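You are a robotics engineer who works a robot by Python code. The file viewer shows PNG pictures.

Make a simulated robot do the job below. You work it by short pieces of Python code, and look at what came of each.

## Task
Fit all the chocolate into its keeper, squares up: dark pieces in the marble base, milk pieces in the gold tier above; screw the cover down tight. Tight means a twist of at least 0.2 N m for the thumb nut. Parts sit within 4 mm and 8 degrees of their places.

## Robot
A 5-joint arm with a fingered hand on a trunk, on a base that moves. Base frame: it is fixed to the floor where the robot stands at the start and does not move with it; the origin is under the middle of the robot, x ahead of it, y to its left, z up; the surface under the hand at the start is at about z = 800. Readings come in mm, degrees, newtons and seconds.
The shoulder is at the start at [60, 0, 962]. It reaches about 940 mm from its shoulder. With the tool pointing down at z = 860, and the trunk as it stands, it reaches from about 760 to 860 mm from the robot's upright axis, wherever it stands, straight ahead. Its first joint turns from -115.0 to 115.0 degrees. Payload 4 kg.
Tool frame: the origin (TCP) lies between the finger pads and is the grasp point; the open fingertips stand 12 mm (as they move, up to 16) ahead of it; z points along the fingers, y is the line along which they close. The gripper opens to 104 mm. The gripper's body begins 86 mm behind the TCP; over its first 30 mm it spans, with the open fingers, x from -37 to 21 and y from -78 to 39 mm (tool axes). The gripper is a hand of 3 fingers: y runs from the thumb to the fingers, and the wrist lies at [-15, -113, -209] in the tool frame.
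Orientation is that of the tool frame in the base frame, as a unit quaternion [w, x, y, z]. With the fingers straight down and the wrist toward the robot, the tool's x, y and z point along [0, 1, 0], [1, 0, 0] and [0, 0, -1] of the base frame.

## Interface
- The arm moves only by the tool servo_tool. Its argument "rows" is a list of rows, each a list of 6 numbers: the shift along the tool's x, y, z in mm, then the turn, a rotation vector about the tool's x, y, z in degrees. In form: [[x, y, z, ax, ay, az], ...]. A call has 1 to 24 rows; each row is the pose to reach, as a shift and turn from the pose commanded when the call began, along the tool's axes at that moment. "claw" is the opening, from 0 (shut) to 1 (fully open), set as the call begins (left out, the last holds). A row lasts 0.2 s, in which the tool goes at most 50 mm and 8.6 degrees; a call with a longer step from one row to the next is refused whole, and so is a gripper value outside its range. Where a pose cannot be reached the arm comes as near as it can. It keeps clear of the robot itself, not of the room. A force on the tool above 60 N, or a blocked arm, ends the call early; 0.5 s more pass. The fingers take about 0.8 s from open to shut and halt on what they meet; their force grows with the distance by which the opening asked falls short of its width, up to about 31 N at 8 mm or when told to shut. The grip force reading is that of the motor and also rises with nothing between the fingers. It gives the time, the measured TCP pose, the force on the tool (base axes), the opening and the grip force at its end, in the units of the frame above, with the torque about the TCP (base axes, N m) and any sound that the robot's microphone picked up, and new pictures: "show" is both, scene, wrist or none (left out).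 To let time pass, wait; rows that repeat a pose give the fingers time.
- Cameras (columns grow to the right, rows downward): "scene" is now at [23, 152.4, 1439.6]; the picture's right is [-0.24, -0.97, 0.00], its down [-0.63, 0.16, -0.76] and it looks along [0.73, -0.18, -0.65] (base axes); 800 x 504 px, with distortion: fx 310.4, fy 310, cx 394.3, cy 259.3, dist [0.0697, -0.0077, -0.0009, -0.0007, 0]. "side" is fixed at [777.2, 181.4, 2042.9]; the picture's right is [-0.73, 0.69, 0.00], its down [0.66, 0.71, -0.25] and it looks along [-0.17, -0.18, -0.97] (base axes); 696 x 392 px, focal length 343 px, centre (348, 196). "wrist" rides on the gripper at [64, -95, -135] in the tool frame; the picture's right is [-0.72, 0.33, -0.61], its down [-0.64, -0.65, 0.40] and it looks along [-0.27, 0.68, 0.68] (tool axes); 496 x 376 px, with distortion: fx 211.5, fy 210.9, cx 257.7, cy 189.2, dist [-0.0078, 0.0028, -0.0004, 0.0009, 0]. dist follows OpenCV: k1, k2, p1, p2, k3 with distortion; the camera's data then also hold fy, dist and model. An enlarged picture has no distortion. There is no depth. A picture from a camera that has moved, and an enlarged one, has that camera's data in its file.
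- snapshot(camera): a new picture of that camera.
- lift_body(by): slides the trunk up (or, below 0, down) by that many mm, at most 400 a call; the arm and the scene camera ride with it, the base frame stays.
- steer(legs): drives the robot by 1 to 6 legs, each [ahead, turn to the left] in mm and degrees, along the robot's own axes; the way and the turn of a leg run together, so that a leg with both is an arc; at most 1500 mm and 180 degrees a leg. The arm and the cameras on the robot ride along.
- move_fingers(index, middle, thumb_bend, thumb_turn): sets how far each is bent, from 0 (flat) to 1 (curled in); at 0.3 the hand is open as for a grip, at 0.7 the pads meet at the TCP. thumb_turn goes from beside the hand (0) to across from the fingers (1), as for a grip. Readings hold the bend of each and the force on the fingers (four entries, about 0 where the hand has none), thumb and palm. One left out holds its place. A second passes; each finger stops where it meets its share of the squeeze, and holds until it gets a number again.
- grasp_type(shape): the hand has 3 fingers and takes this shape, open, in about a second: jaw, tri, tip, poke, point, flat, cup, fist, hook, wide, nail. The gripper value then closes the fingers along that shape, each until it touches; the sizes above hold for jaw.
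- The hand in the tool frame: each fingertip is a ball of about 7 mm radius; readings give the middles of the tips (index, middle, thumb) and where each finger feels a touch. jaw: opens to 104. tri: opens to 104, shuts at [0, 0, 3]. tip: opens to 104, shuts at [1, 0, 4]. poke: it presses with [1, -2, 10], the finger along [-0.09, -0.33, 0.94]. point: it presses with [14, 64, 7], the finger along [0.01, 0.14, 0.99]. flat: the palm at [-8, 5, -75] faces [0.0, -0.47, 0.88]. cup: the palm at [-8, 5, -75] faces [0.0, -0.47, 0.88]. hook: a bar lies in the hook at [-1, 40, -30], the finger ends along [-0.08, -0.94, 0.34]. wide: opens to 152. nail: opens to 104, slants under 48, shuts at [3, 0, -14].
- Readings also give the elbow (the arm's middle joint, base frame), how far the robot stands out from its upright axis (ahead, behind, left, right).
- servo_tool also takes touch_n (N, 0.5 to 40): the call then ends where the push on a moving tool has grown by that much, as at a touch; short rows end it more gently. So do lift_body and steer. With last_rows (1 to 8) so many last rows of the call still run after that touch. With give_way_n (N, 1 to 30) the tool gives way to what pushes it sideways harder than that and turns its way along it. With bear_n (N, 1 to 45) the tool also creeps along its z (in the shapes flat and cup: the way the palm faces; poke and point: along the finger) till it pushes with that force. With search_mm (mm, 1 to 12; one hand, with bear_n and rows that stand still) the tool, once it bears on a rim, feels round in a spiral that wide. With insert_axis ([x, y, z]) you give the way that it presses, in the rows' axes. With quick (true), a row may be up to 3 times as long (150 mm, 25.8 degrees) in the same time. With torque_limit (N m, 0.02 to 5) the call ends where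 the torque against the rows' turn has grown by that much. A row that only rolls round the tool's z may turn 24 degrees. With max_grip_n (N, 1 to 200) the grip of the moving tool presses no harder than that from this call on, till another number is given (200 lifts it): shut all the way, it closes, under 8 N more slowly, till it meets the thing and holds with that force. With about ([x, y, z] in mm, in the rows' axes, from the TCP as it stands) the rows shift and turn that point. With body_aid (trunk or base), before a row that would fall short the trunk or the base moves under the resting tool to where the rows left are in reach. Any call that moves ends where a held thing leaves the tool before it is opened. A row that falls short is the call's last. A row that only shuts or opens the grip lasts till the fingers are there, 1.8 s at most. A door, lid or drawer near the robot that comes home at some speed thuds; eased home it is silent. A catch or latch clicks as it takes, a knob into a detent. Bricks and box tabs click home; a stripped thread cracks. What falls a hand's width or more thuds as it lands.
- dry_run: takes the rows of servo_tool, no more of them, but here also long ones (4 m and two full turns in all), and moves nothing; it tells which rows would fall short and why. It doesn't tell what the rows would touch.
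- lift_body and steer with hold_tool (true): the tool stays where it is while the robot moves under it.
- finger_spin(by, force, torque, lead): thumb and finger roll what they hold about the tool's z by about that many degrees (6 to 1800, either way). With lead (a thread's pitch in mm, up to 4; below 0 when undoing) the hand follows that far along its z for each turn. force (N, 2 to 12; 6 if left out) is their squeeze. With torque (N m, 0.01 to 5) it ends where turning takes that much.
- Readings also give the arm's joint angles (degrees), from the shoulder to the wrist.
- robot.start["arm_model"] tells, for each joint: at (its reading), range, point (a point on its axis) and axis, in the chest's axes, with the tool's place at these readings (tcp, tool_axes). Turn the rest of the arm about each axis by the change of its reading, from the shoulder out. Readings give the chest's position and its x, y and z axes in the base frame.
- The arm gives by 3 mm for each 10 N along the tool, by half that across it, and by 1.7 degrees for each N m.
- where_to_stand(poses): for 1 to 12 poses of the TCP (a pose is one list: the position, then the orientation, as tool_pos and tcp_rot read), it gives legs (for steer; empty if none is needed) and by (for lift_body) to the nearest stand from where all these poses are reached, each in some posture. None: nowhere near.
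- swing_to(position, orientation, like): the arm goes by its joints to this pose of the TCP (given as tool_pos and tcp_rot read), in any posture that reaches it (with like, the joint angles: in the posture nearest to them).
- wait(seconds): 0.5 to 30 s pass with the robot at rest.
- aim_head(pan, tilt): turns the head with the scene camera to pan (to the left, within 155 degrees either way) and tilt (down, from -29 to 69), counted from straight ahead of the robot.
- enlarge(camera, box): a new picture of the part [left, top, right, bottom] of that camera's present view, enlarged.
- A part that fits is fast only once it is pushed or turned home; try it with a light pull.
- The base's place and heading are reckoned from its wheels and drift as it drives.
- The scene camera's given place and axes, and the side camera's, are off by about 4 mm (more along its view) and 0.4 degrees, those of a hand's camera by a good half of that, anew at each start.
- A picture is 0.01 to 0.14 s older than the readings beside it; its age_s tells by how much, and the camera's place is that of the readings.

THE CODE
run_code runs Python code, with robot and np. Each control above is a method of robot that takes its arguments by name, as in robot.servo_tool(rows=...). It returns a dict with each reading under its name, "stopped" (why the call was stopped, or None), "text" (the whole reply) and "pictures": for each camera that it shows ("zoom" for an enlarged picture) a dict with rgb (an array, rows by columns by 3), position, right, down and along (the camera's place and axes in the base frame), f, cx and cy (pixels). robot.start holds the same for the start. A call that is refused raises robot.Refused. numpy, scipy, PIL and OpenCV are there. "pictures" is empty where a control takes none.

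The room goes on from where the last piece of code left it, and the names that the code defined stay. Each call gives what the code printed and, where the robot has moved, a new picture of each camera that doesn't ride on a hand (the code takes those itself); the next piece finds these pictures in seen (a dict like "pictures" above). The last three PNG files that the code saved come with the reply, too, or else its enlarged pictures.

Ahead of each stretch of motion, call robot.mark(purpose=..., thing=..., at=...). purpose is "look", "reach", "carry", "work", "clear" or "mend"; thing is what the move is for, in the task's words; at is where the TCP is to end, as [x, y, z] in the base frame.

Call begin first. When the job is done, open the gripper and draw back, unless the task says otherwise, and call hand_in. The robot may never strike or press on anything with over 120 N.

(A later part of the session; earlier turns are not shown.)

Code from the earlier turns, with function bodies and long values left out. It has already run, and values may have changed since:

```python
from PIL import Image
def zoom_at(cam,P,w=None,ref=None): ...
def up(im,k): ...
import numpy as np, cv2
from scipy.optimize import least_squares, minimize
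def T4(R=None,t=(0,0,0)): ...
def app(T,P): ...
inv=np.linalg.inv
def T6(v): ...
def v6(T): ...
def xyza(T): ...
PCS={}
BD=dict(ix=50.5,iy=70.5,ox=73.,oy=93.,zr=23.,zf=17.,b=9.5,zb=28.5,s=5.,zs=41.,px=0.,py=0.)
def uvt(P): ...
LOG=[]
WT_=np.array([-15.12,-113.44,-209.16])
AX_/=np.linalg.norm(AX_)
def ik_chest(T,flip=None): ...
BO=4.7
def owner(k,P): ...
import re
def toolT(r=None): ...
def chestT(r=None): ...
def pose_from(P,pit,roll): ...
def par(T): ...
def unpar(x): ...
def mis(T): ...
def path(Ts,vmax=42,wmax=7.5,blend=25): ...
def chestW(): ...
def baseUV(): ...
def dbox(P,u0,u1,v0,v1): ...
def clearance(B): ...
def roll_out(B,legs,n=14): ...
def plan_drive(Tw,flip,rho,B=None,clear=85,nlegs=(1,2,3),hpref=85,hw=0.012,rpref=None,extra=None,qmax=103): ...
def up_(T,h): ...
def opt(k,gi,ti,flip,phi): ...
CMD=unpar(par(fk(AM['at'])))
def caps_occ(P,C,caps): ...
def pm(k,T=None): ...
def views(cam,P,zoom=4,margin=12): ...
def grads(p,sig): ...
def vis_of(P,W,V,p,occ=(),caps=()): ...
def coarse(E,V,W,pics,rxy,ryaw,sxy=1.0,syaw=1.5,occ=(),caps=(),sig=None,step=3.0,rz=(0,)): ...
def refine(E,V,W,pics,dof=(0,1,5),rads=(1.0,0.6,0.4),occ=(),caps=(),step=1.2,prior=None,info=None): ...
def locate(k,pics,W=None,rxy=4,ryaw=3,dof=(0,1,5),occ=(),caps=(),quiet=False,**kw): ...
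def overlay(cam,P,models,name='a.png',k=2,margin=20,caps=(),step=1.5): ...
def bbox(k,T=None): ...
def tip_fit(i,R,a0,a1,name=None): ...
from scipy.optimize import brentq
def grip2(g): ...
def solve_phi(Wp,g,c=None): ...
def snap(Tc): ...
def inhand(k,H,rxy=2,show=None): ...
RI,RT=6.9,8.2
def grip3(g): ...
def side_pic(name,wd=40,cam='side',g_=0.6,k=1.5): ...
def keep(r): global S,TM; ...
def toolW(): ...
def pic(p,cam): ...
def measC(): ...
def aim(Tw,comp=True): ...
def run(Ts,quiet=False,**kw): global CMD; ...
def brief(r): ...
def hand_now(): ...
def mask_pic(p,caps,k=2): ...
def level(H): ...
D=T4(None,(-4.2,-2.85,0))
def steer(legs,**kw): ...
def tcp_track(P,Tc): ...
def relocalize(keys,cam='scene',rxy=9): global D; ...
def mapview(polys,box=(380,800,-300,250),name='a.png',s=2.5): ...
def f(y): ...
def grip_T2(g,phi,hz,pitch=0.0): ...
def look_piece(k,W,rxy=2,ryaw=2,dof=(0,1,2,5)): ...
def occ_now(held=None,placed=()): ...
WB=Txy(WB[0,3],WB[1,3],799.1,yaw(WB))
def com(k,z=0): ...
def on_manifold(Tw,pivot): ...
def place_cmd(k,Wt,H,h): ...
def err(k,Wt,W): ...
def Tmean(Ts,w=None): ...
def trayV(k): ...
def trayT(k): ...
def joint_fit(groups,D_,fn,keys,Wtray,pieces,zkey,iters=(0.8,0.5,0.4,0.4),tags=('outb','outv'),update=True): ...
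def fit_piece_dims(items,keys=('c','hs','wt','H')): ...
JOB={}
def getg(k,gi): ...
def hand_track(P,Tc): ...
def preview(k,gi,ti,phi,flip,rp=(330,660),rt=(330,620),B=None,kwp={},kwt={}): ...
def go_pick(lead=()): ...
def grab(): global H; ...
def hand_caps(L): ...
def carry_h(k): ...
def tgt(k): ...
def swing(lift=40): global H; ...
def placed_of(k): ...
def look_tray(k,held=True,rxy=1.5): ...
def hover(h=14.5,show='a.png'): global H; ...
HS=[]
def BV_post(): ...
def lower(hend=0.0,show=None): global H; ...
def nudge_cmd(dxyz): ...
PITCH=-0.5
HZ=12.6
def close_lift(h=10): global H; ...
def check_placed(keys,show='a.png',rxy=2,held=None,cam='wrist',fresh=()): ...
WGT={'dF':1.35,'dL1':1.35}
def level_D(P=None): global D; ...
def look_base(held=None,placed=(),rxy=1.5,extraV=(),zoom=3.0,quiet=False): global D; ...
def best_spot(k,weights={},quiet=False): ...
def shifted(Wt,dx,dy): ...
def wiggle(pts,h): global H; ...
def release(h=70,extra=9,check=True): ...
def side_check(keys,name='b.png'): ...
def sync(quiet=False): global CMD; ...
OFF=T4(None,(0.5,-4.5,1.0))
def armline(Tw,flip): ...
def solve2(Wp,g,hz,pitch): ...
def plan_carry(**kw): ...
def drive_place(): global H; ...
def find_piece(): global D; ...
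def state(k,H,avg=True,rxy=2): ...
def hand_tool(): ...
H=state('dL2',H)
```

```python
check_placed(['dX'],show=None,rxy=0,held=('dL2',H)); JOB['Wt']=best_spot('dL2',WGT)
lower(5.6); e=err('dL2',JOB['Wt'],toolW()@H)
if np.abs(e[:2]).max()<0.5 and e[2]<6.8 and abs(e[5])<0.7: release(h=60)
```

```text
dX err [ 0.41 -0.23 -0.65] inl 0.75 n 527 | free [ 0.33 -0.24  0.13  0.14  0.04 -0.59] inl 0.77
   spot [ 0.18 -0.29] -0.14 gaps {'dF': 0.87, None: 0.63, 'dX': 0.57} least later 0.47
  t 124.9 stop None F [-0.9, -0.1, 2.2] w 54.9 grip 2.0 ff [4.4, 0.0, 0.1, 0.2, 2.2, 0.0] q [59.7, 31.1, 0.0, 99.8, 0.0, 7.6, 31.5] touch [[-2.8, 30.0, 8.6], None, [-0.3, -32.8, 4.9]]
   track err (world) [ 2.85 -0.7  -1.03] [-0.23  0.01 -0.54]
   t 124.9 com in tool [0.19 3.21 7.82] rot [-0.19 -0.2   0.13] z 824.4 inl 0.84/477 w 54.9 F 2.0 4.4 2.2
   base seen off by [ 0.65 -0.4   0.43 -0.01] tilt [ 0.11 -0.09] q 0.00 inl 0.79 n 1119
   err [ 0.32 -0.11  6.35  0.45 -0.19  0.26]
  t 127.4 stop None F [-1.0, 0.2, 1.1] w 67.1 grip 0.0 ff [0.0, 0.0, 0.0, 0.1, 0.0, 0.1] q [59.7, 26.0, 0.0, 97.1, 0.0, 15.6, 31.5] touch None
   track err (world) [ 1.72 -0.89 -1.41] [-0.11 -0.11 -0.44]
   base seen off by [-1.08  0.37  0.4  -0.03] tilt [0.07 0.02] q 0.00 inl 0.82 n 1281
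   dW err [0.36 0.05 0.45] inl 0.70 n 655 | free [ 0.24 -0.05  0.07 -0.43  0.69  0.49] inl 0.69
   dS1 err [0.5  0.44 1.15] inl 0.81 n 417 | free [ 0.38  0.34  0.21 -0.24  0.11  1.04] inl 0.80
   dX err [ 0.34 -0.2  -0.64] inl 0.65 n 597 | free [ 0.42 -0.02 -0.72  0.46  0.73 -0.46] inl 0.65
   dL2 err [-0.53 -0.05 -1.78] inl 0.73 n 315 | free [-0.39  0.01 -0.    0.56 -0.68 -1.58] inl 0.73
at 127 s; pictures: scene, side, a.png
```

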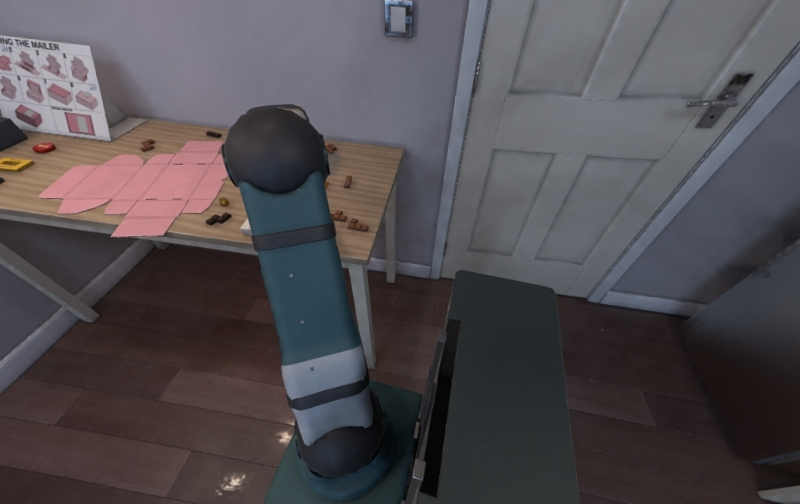

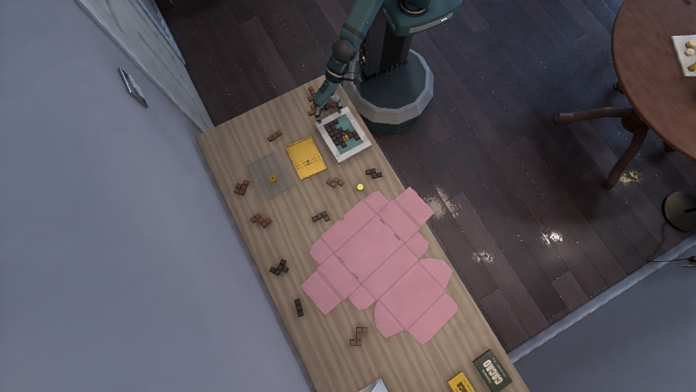

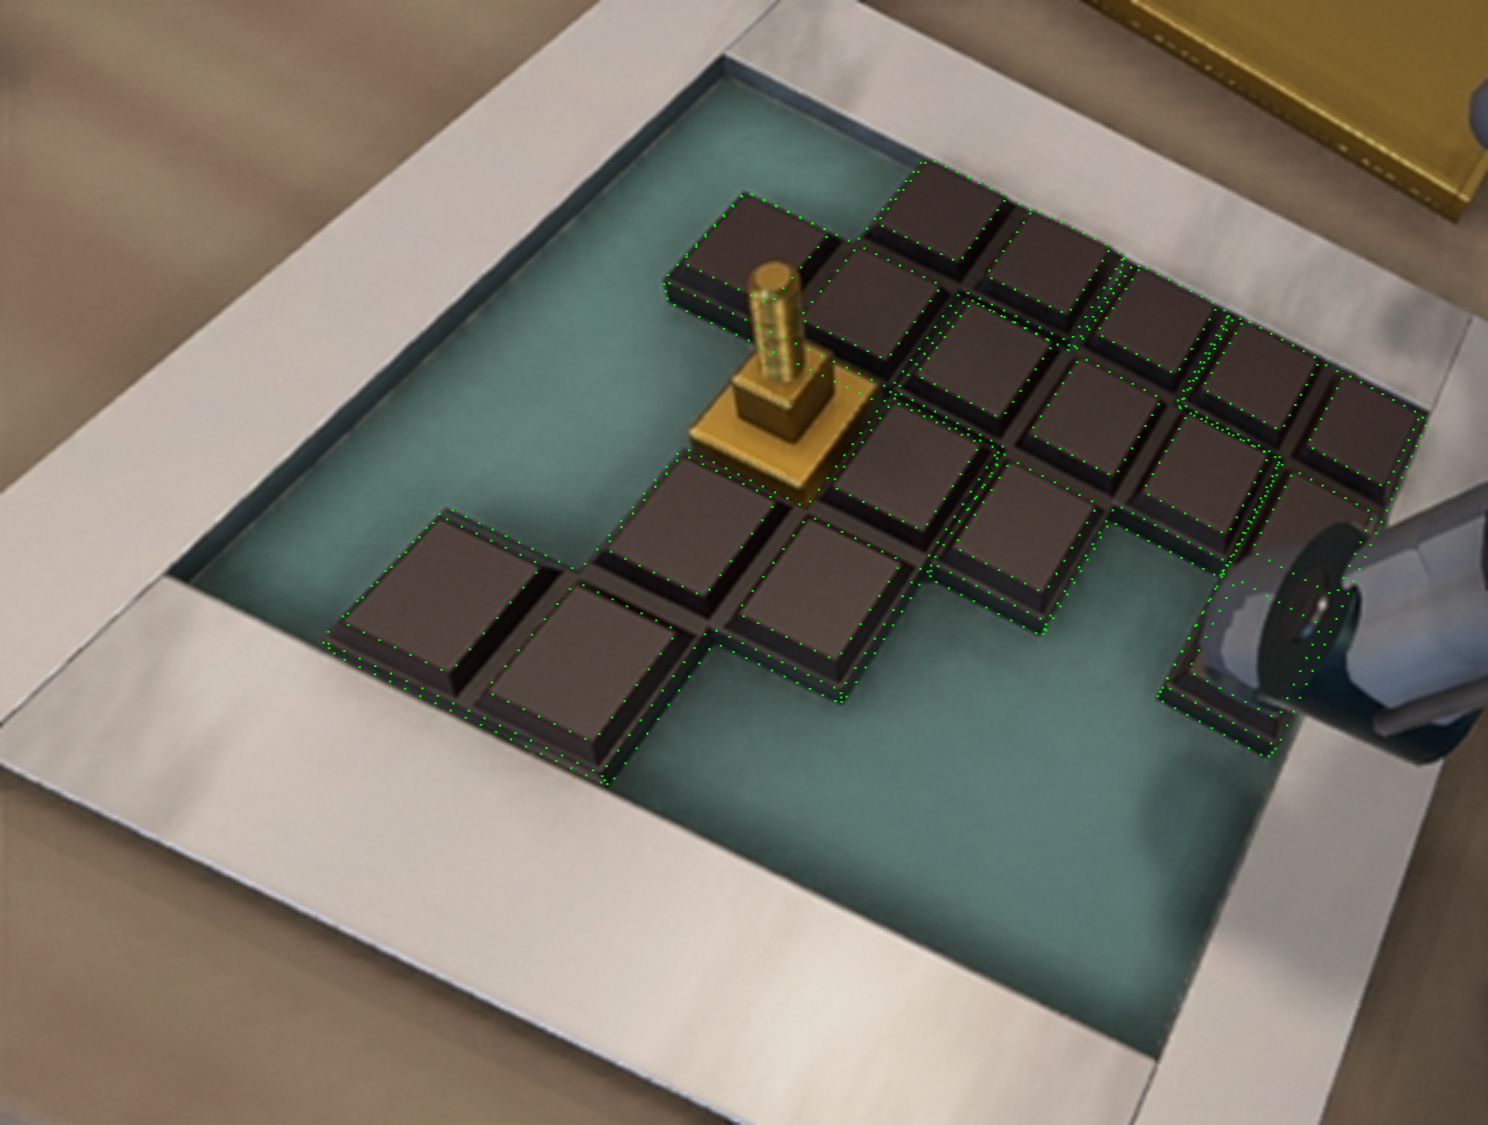

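```python
import inspect
print(baseUV(), par(CMD), S['width'])
for phi in (0,5,10):
    print('phi',phi)
    try: preview('dS2',2,0,phi,False,rp=(330,675),rt=(330,620),kwp=dict(nlegs=(1,),clear=75),kwt=dict(nlegs=(1,),clear=75))
    except Exception as e: print('fail',e)
```

```text
[ -95.98 -549.81   85.28] [639.84 -56.93 -62.09 138.81  31.89] 67.1
phi 0
dS2 flat L 54 post clear 11
legs [[678.6, -1.87]] end [-29. 125.  83.] rho 330 q1 100 az -16.4 clear 158 cost 3.9
legs [[-282.3, 1.34]] end [ -58. -155.   85.] rho 352 q1 84 az 1.2 clear 178 cost 2.3
   hand u max 480 v max 176
phi 5
dS2 flat L 54 post clear 7
legs [[623.3, -0.6]] end [-41.  71.  85.] rho 330 q1 95 az -9.8 clear 159 cost 3.7
legs [[-287.6, 0.62]] end [ -67. -215.   85.] rho 364 q1 78 az 7.7 clear 166 cost 2.4
   hand u max 480 v max 165
phi 10
dS2 flat L 54 post clear 3
legs [[569.2, 0.16]] end [-50.  18.  85.] rho 330 q1 89 az -3.5 clear 159 cost 3.5
legs [[-295.0, 0.29]] end [ -73. -277.   86.] rho 379 q1 72 az 14.0 clear 159 cost 2.4
   hand u max 479 v max 152
at 127 s; pictures: none, as the robot has not moved
```

```python
a,b=preview('dS2',2,0,3,False,rp=(335,675),rt=(330,620),kwp=dict(nlegs=(1,),clear=75),kwt=dict(nlegs=(1,),clear=75))
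JOB['Tpre']=snap(up_(JOB['Tpre'],16))
ht=hand_track(a['P'],JOB['Tpre']); print(ht[:,0].round(0).tolist(), uvt(WB[:3,3]))
print(ik_chest(JOB['Tpre'])[0])
JOB.pop('Wt',None); go_pick(lead=[snap(up_(CMD,8))])
```

```text
dS2 flat L 54 post clear 8
legs [[646.0, -0.31]] end [-41.  94.  85.] rho 335 q1 97 az -12.4 clear 159 cost 3.8
legs [[-286.3, 0.34]] end [ -65. -191.   85.] rho 361 q1 80 az 5.1 clear 172 cost 2.3
   hand u max 480 v max 169
[[359.0, -569.0, 899.0], [363.0, -523.0, 899.0], [366.0, -477.0, 899.0], [370.0, -431.0, 899.0], [374.0, -385.0, 899.0], [378.0, -339.0, 899.0], [382.0, -294.0, 899.0], [386.0, -248.0, 899.0], [390.0, -202.0, 899.0], [394.0, -156.0, 899.0], [398.0, -110.0, 899.0], [402.0, -65.0, 899.0], [406.0, -19.0, 899.0], [410.0, 27.0, 899.0], [414.0, 73.0, 899.0]] [ 449.93 -108.49]
[ 97.5   -0.46   0.   127.75   0.    15.07   4.8 ]
  t 130.8 stop None F [0.6, 0.3, 0.3] w 50.1 grip 0.0 ff [0.0, 0.0, 0.1, 0.0, 0.1, 0.0] q [97.5, -0.1, 0.0, 128.0, 0.0, 14.3, 4.4] touch None
   track err (world) [ 3.65 -3.65 -2.91] [-0.16 -0.22 -0.43]
  t 134.4 stop None F [0.4, 0.8, -0.8] w 50.1 grip 0.1 ff [0.0, 0.0, 0.0, 0.0, 0.1, 0.1] q [97.5, -0.1, 0.0, 127.9, 0.0, 14.3, 4.3] touch None
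   base [-45.31  85.17  84.79] track [-1.36 -5.56 -2.32]
   dS2 moved [-1.29 -1.07 -1.98] rot [ 0.   0.  -0.1] q 1.74 inl 0.67 n 446
   dS2 moved [-0.09  0.04  0.21] rot [0.   0.   0.05] q 0.00 inl 0.78 n 446
   phi 3.8 [ 96.37  10.57   0.   133.95   0.    -2.06   6.56]
at 134 s; pictures: scene, side, a.png
```

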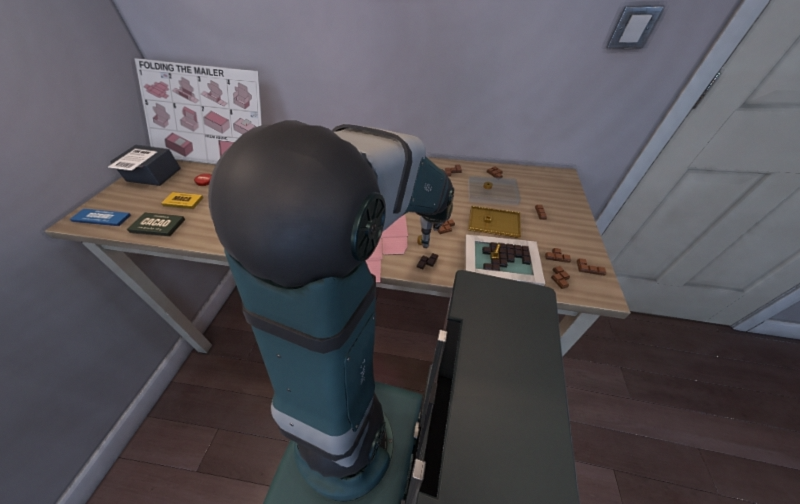

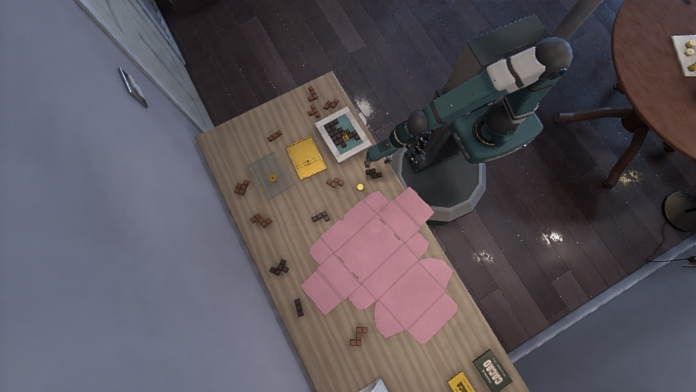

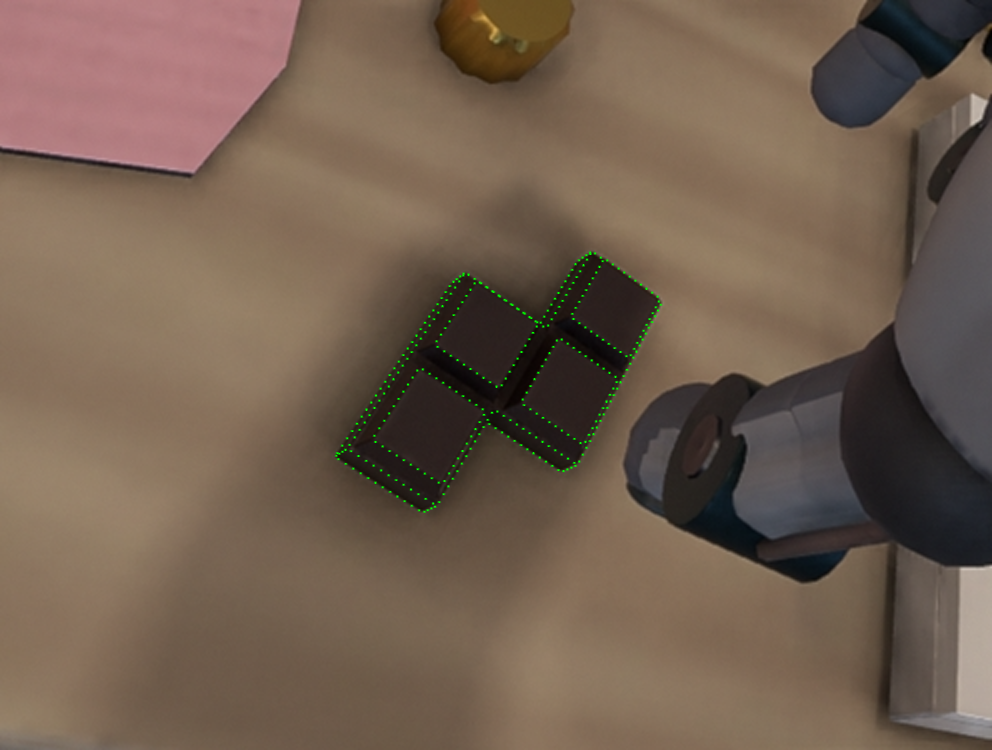

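```python
grab(); close_lift()
```

```text
t 135.9 stop None F [0.8, -0.5, 0.4] w 50.1 grip 0.1 ff [0.1, 0.0, 0.1, 0.1, 0.1, 0.1] q [96.4, 11.1, 0.0, 133.9, 0.0, -2.7, 6.1] touch None
   track err (world) [ 3.5  -4.43 -1.99] [-0.08 -0.14 -0.33]
   dS2 moved [-1.47 -1.2   0.29] rot [ 0.    0.   -0.02] q 1.96 inl 0.77 n 301
   tcp in piece [-30.54  17.86  12.72] want [-30.68  17.49  12.6 ]
  t 137.2 stop None F [-0.18, 0.04, 0.46] w 35.9 grip 2.7 ff [2.9, 0.0, 0.1, 0.0, 2.8, 0.0] q [96.4, 11.1, 0.0, 133.9, 0.0, -2.7, 6.1] touch [[0.0, 18.6, 4.1], None, [0.3, -20.7, 4.3]]
   track err (world) [ 3.58 -4.38 -1.92] [-0.12 -0.14 -0.33]
   t 137.2 com in tool [-8.27  8.8   4.65] rot [-0.21  0.91 -0.05] z 801.6 inl 0.86/357 w 35.9 F 2.7 2.9 2.8
   t 138.2 com in tool [-7.9   8.99  5.64] rot [ 1.54  0.86 -0.05] z 809.2 inl 0.91/346 w 33.6 F 2.0 2.6 2.5
   tcp over piece bottom 12.6 [[0.9, 18.8, 5.2], None, [0.5, -21.1, 4.4]]
at 138 s; pictures: scene, side, a.png
```

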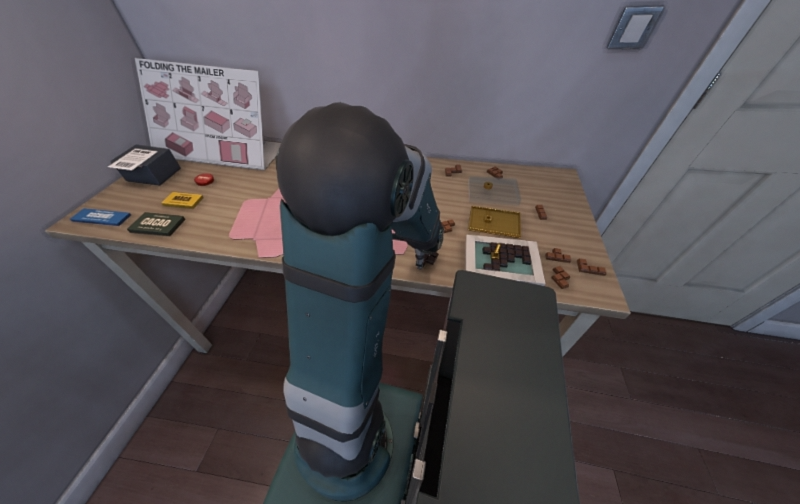

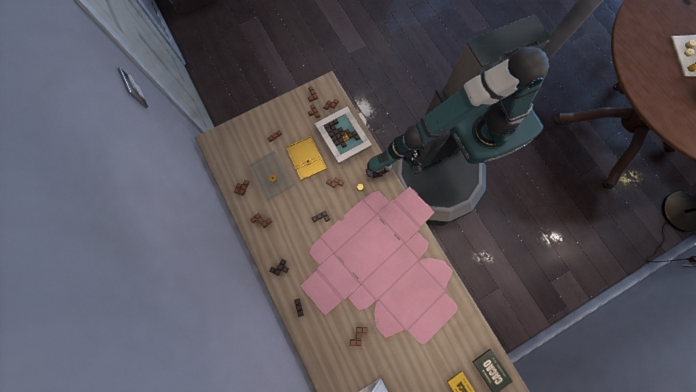

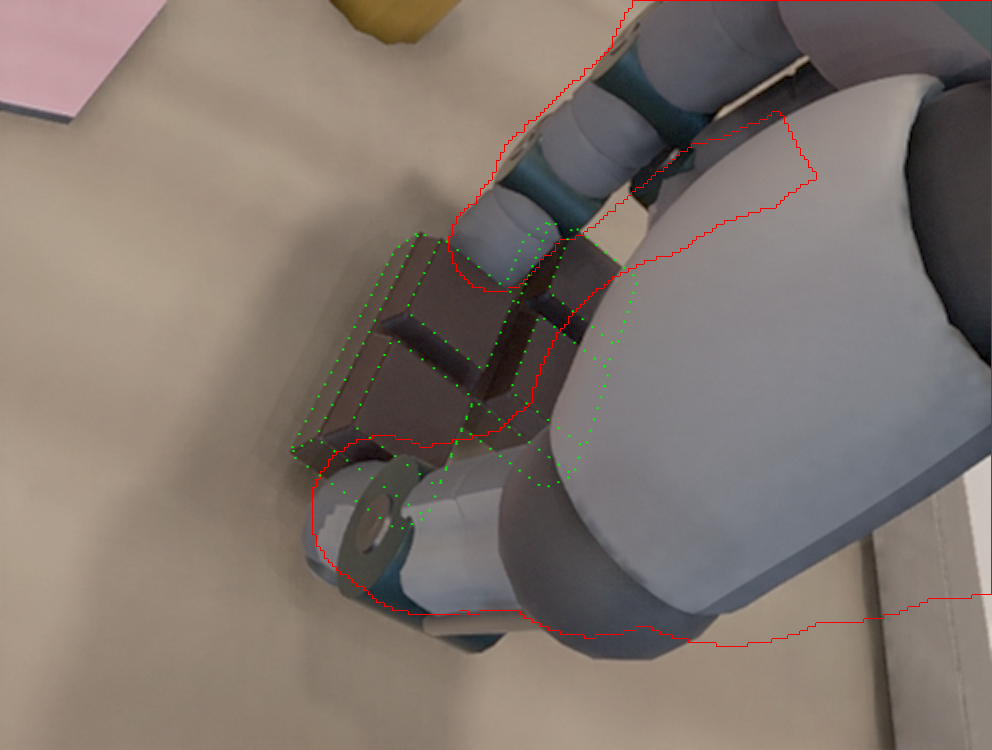

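```python
plan_carry(); swing(); drive_place()
```

```text
legs [[-273.3, 0.39]] end [ -68. -186.   85.] rho 358 q1 81 az 4.5 clear 176 cost 2.3
[[440.0, 198.0], [433.0, 121.0], [426.0, 44.0], [419.0, -33.0]] [ 452.47  -93.96 -137.28  142.42    6.56] [481.47 -78.66 -69.28 140.64   3.97] [ 80.75   4.5    0.   125.83   0.    10.31   3.97]
  t 140.2 stop None F [0.1, -0.8, 0.0] w 33.9 grip 2.1 ff [2.6, 0.0, 0.1, 0.1, 2.6, 0.1] q [80.9, 4.8, 0.0, 126.3, 0.0, 9.3, 3.3] touch [[-0.3, 18.6, 4.3], None, [0.4, -20.6, 3.1]]
   track err (world) [ 2.63 -3.51 -3.09] [-0.25 -0.26 -0.33]
   t 140.2 com in tool [-8.16  9.38  6.2 ] rot [0.62 0.12 0.08] z 877.4 inl 0.90/349 w 33.9 F 2.1 2.6 2.6
replan -0.8125396509665396
legs [[-265.2, 0.34]] end [ -67. -178.   85.] rho 356 q1 82 az 3.6 clear 178 cost 2.3
[[439.0, 191.0], [432.0, 116.0], [425.0, 41.0], [418.0, -33.0]] [481.47 -78.66 -69.28 140.63   3.97] [479.61 -79.51 -68.85 140.56   2.98] [ 81.53   4.17   0.   126.15   0.    10.24   2.98]
  t 142.2 stop None F [0.0, -0.3, -1.0] w 33.9 grip 2.2 ff [2.6, 0.0, 0.0, 0.1, 2.6, 0.1] q [80.9, 4.8, 0.0, 126.4, 0.0, 9.2, 3.4] touch [[0.5, 18.3, 4.7], None, [-0.3, -20.7, 4.2]]
   base [ -65.54 -179.34   85.19] track [-2.82 -4.28 -3.29]
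   t 142.2 com in tool [-8.15  9.34  6.14] rot [-0.05  0.04 -0.03] z 876.7 inl 0.97/348 w 33.9 F 2.2 2.6 2.6
   base seen off by [ 0.82 -2.05  0.53 -0.07] tilt [0.06 0.08] q 2.90 inl 0.93 n 737
   dW err [ 0.32 -0.4   0.54] inl 0.78 n 237 | free [ 0.29 -0.37  0.13 -0.13 -0.09  0.48] inl 0.78
   dS1 not seen
numpy/_core/fromnumeric.py:3860: RuntimeWarning: Mean of empty slice.
  return _methods._mean(a, axis=axis, dtype=dtype,
numpy/_core/_methods.py:144: RuntimeWarning: invalid value encountered in scalar divide
  ret = ret.dtype.type(ret / rcount)
   dX err [ 0.37 -0.22 -0.62] inl 0.00 n 15 | free [ 0.37 -0.22  0.    0.    0.   -0.62] inl 0.00
   dL2 err [-0.57 -0.03 -0.75] inl 0.80 n 117 | free [-1.66  1.8   2.22  1.66 -0.57 -1.07] inl 0.93
   spot [-0.05 -0.19] 0.39 gaps {'dS1': 0.72, None: 0.78, 'dW': 0.68, 'dL1': 0.88} least later -0.06
   lean needed -0.27 err [ 1.12  5.34 58.48  0.22 -0.29 -0.02]
at 142 s; pictures: scene, side, 894_zoom.png, 896_zoom.png, 897_zoom.png
```

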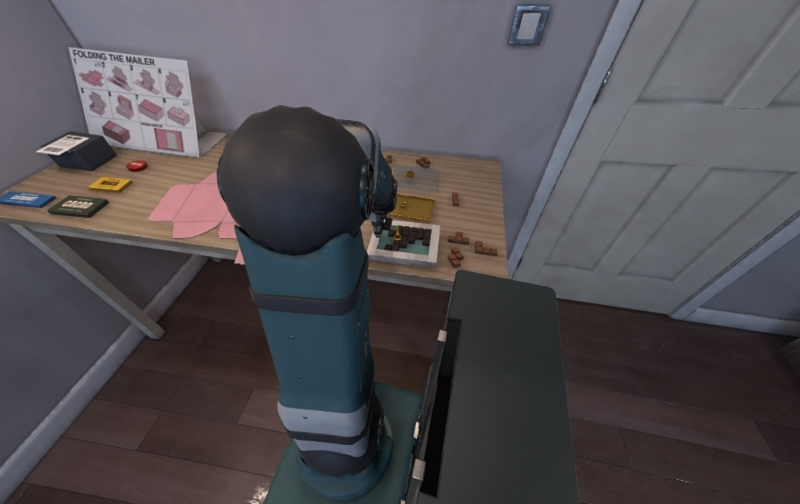

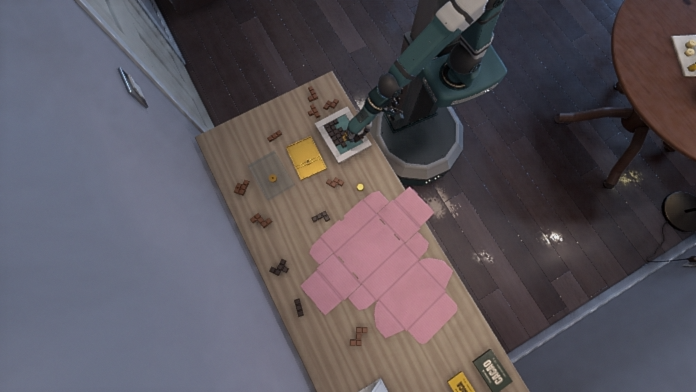

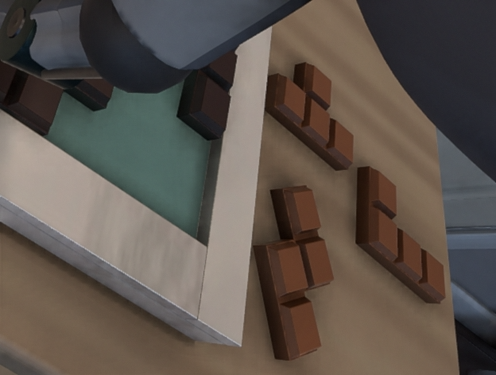

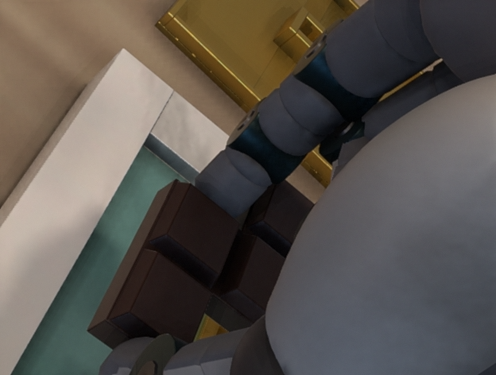

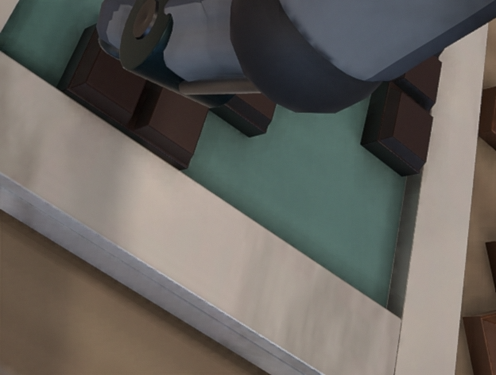

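```python
import warnings; warnings.filterwarnings('ignore')
hover()
check_placed(['dW','dS1'],show=None,rxy=0,held=('dS2',H)); JOB['Wt']=best_spot('dS2',WGT); print(err('dS2',JOB['Wt'],toolW()@H))
```

```text
t 143.4 stop None F [0.4, 0.2, -0.5] w 33.9 grip 1.6 ff [2.6, 0.0, 0.0, 0.0, 2.6, 0.0] q [81.5, 9.7, 0.0, 128.8, 0.0, 2.2, 2.6] touch [[0.3, 19.8, 5.1], None, [0.2, -20.6, 3.8]]
   track err (world) [ 2.86 -4.31 -3.18] [-0.2  -0.38 -0.31]
   t 143.4 com in tool [-8.05  9.19  6.04] rot [ 0.26  0.09 -0.04] z 832.3 inl 0.81/349 w 33.9 F 1.6 2.6 2.6
   base seen off by [-0.   -0.19  0.04  0.04] tilt [0.06 0.  ] q 0.00 inl 0.92 n 720
   err [-0.2   0.26 14.56 -0.21  0.2  -0.05]
   dW err [0.27 0.27 1.88] inl 0.49 n 37 | free [-98.12 124.11 163.24  61.31  21.87  52.06] inl 0.86
   dS1 err [ 1.08 -0.1   2.55] inl 0.36 n 72 | free [-9.97  5.63  9.67  0.5   0.5   0.98] inl 0.47
   spot [-0.05 -0.19] 0.39 gaps {'dS1': 0.72, None: 0.78, 'dW': 0.68, 'dL1': 0.88} least later -0.06
[-0.2   0.26 14.56 -0.21  0.2  -0.05]
at 143 s; pictures: scene, side, a.png
```

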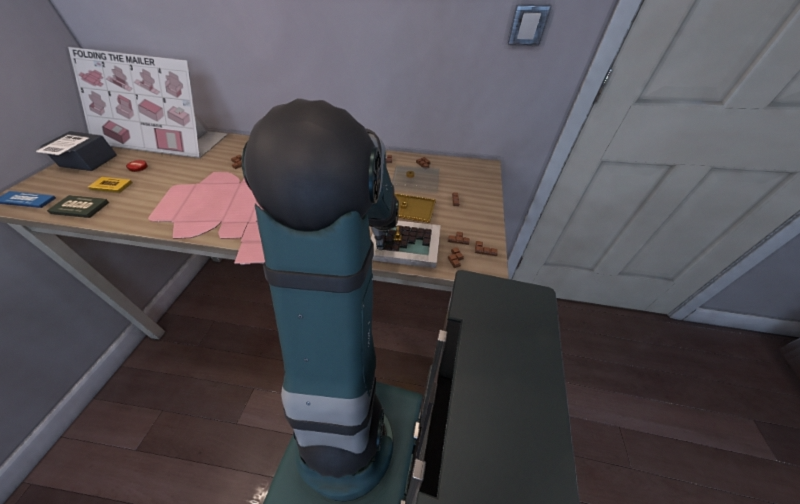

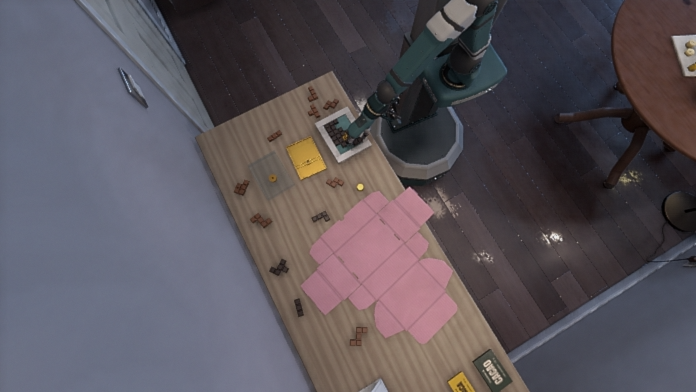

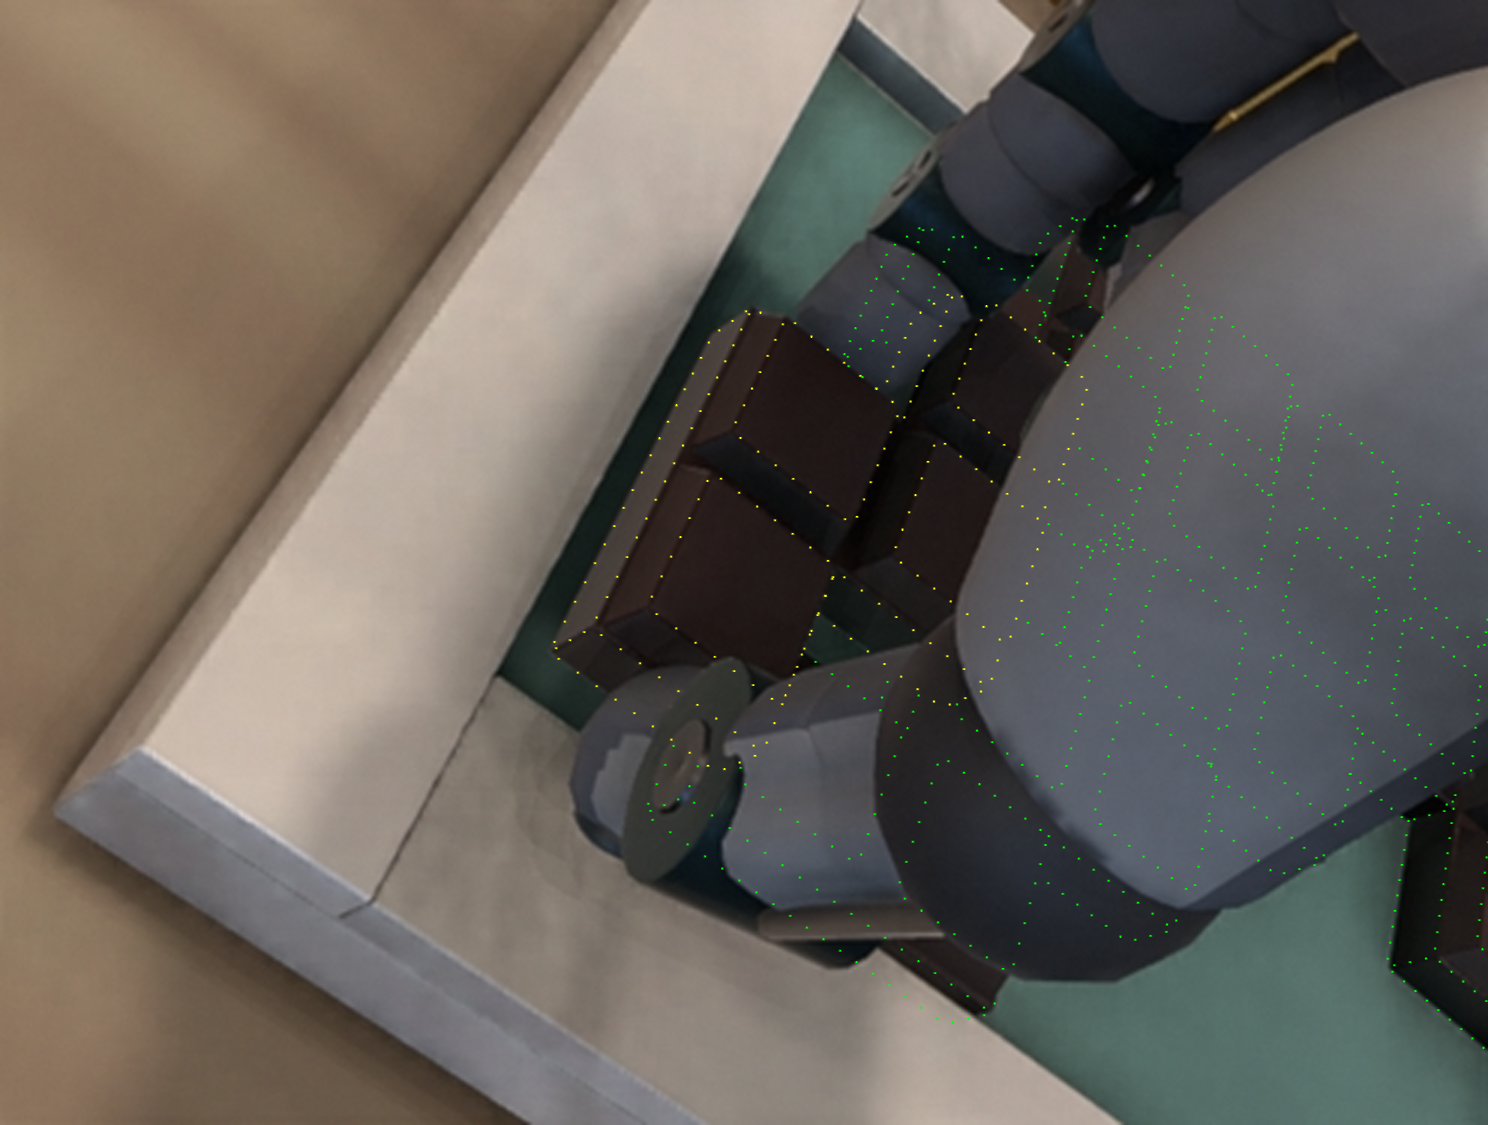

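```python
lower(5.6,show='a.png')
```

```text
t 144.7 stop None F [-1.5, -0.4, 8.9] w 34.5 grip 2.2 ff [2.2, 0.0, 0.0, 0.0, 10.8, 0.0] q [81.5, 10.7, 0.0, 129.1, 0.0, 0.7, 2.7] touch [[-0.5, 18.5, 5.6], None, [3.2, -28.6, 9.5]]
   track err (world) [ 5.3  -4.27 -0.55] [-0.32 -0.27 -0.33]
   t 144.7 com in tool [-7.87  8.18  5.2 ] rot [-0.62  0.58  0.14] z 827.3 inl 0.89/350 w 34.5 F 2.2 2.2 10.8
   base seen off by [ 1.19 -0.23  0.39  0.1 ] tilt [ 0.02 -0.07] q 0.00 inl 0.91 n 678
   err [-0.43  0.6   9.25 -0.74  0.47  0.07]
at 145 s; pictures: scene, side, a.png
```

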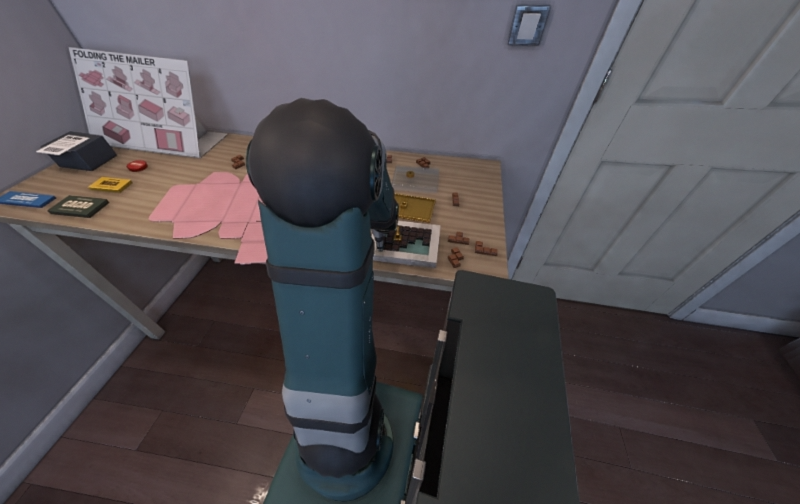

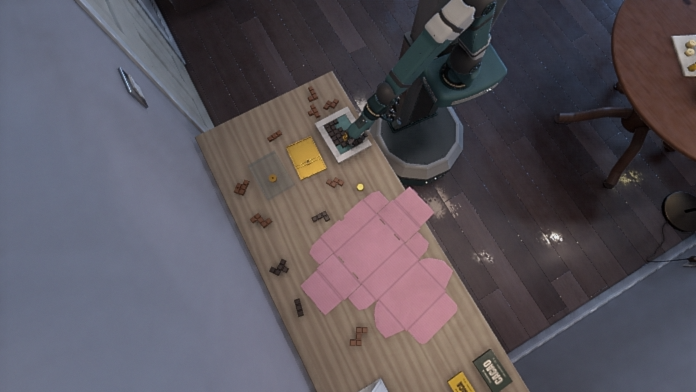

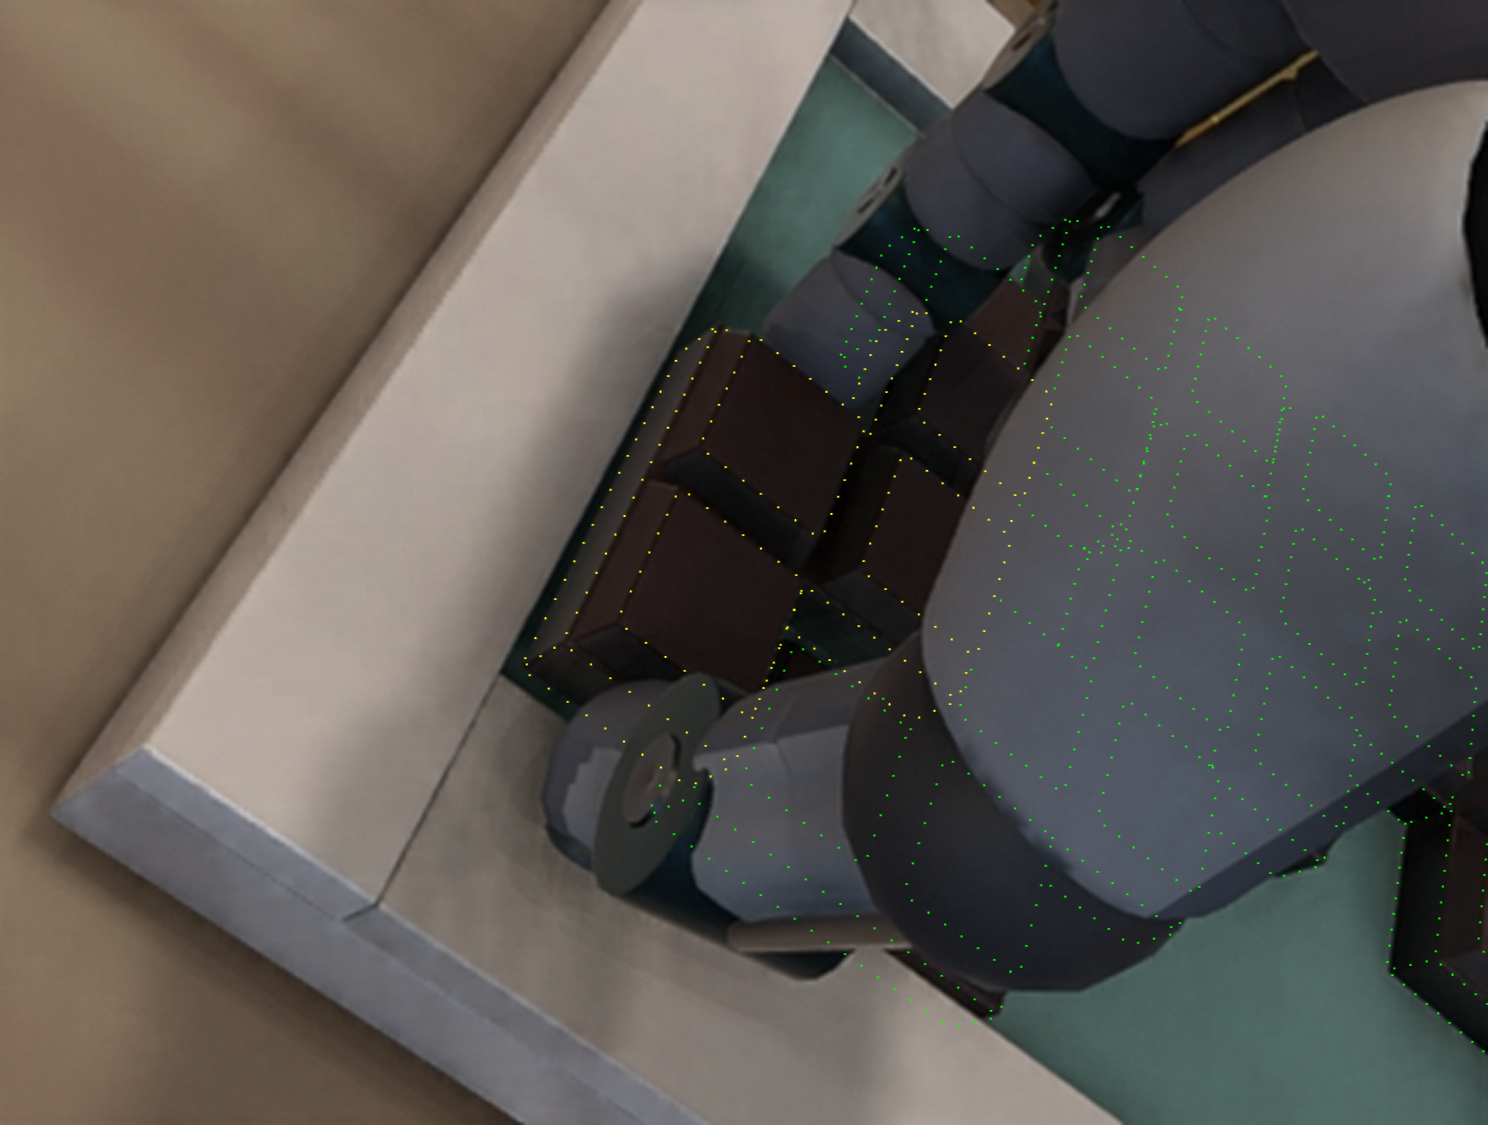

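```python
Tk=inv(WB)@toolW(); print(Tk.round(3))
print('tips',S['fingertips'],app(Tk,np.array(S['fingertips'])))
print('touch',app(Tk,np.array(S['touch'][2])),app(Tk,[3.97,-30.6,10.96]))
print('piece',xyza(inv(WB)@toolW()@H), 'tgt',xyza(inv(WB)@JOB['Wt']))
print(S['text'])
print(BD,RT,RI,BO)
for L in LOG[-60:]:
    if L.get('force') and abs(L['force'][2])>2.5: print(L['time_s'],L['force'],L['touch'],L['finger forces'],L['width'])
z=zoom_at('wrist',app(toolW(),[0,-30,8]),85); Image.fromarray(up((255*(z['rgb']/255.)**0.7).astype(np.uint8),2)).save('a.png')
z=zoom_at('scene',app(inv(D),app(toolW(),[0,-30,8])),134); Image.fromarray(up((255*(z['rgb']/255.)**0.7).astype(np.uint8),1.5)).save('b.png')
```

```text
[[ -0.01   1.     0.04 -28.89]
 [  1.     0.01   0.03  38.15]
 [  0.03   0.04  -1.    39.86]
 [  0.     0.     0.     1.  ]]
tips [[-0.5, 23.3, 4.3], [-9.0, -5.1, -52.5], [0.1, -26.8, 3.3]] [[ -5.42  37.95  36.6 ]
 [-36.24  27.56  91.8 ]
 [-55.51  38.14  35.37]]
touch [-57.06  41.41  29.19] [-59.    42.21  27.66]
piece [-0.39 20.57 27.76  0.45] tgt [ 0.02 19.95 18.55  0.39]
time_s: 144.7
tool_pos: [392.2, -168.2, 838.3]
tcp_rot: [0.008, 0.781, 0.624, 0.025]
force: [-1.5, -0.4, 8.9]
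torque: [0.08, 0.27, 0.0]
width: 34.5
finger_force: 2.2
shape: tip
bend: [0.56, 0.96, 0.55, 1.0]
finger forces: [2.2, 0.0, 0.0, 0.0, 10.8, 0.0]
fingertips: [[-0.5, 23.3, 4.3], [-9.0, -5.1, -52.5], [0.1, -26.8, 3.3]]
touch: [[-0.5, 18.5, 5.6], -, [3.2, -28.6, 9.5]]
joint angles: [81.5, 10.7, 0.0, 129.1, 0.0, 0.7, 2.7]
elbow: [14.7, -114.4, 1290.4]
joints allow a turn about the tool's z of: [0.0, 0.0]
trunk travel left (down, up): [-475.0, 515.0]
robot x, y, heading: [-102.2, -151.1, 70.8]
stands out: [286.0, 286.0, 326.0, 517.0]
chest position: [-103.6, -152.1, 962.0]
chest axes: [[0.3272, 0.945, 0.0002], [-0.945, 0.3272, -0.0005], [-0.0005, 0.0, 1.0]]
head pan, tilt: [-74.9, 47.9]
{'ix': 50.6, 'iy': 70.6, 'ox': 73.1, 'oy': 93.1, 'zr': 25.533704943798053, 'zf': 19.15, 'b': 9.25, 'zb': 29.3, 's': 4.8, 'zs': 43.7, 'px': 0.05549940653000607, 'py': 0.07939227467987373} 8.2 6.9 4.7
36.8 [0.8, 0.6, 7.0] [[2.5, 25.2, 12.6], None, None] [6.1, 0.1, 0.0, 0.0, 0.0, 0.0] 35.7
38.5 [2.8, 1.1, 7.7] [[1.5, 17.2, 10.4], None, [0.8, -12.1, 6.2]] [11.0, 0.1, 0.0, 0.0, 4.2, 0.1] 16.9
62.5 [0.8, 0.5, 3.1] [[3.0, 26.1, 12.2], None, None] [2.9, 0.0, 0.0, 0.0, 0.1, 0.0] 33.2
63.4 [1.4, 1.5, 3.8] [[1.9, 19.5, 10.6], None, [0.4, -11.4, 5.7]] [5.4, 0.0, 0.0, 0.1, 1.5, 0.0] 13.3
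113.9 [-1.4, 0.2, 2.7] [[0.1, 26.3, 5.1], None, [-2.9, -36.8, 6.6]] [2.3, 0.0, 0.1, 0.0, 3.6, 0.1] 55.7
144.7 [-1.5, -0.4, 8.9] [[-0.5, 18.5, 5.6], None, [3.2, -28.6, 9.5]] [2.2, 0.0, 0.0, 0.0, 10.8, 0.0] 34.5
at 145 s; pictures: a.png, b.png
```

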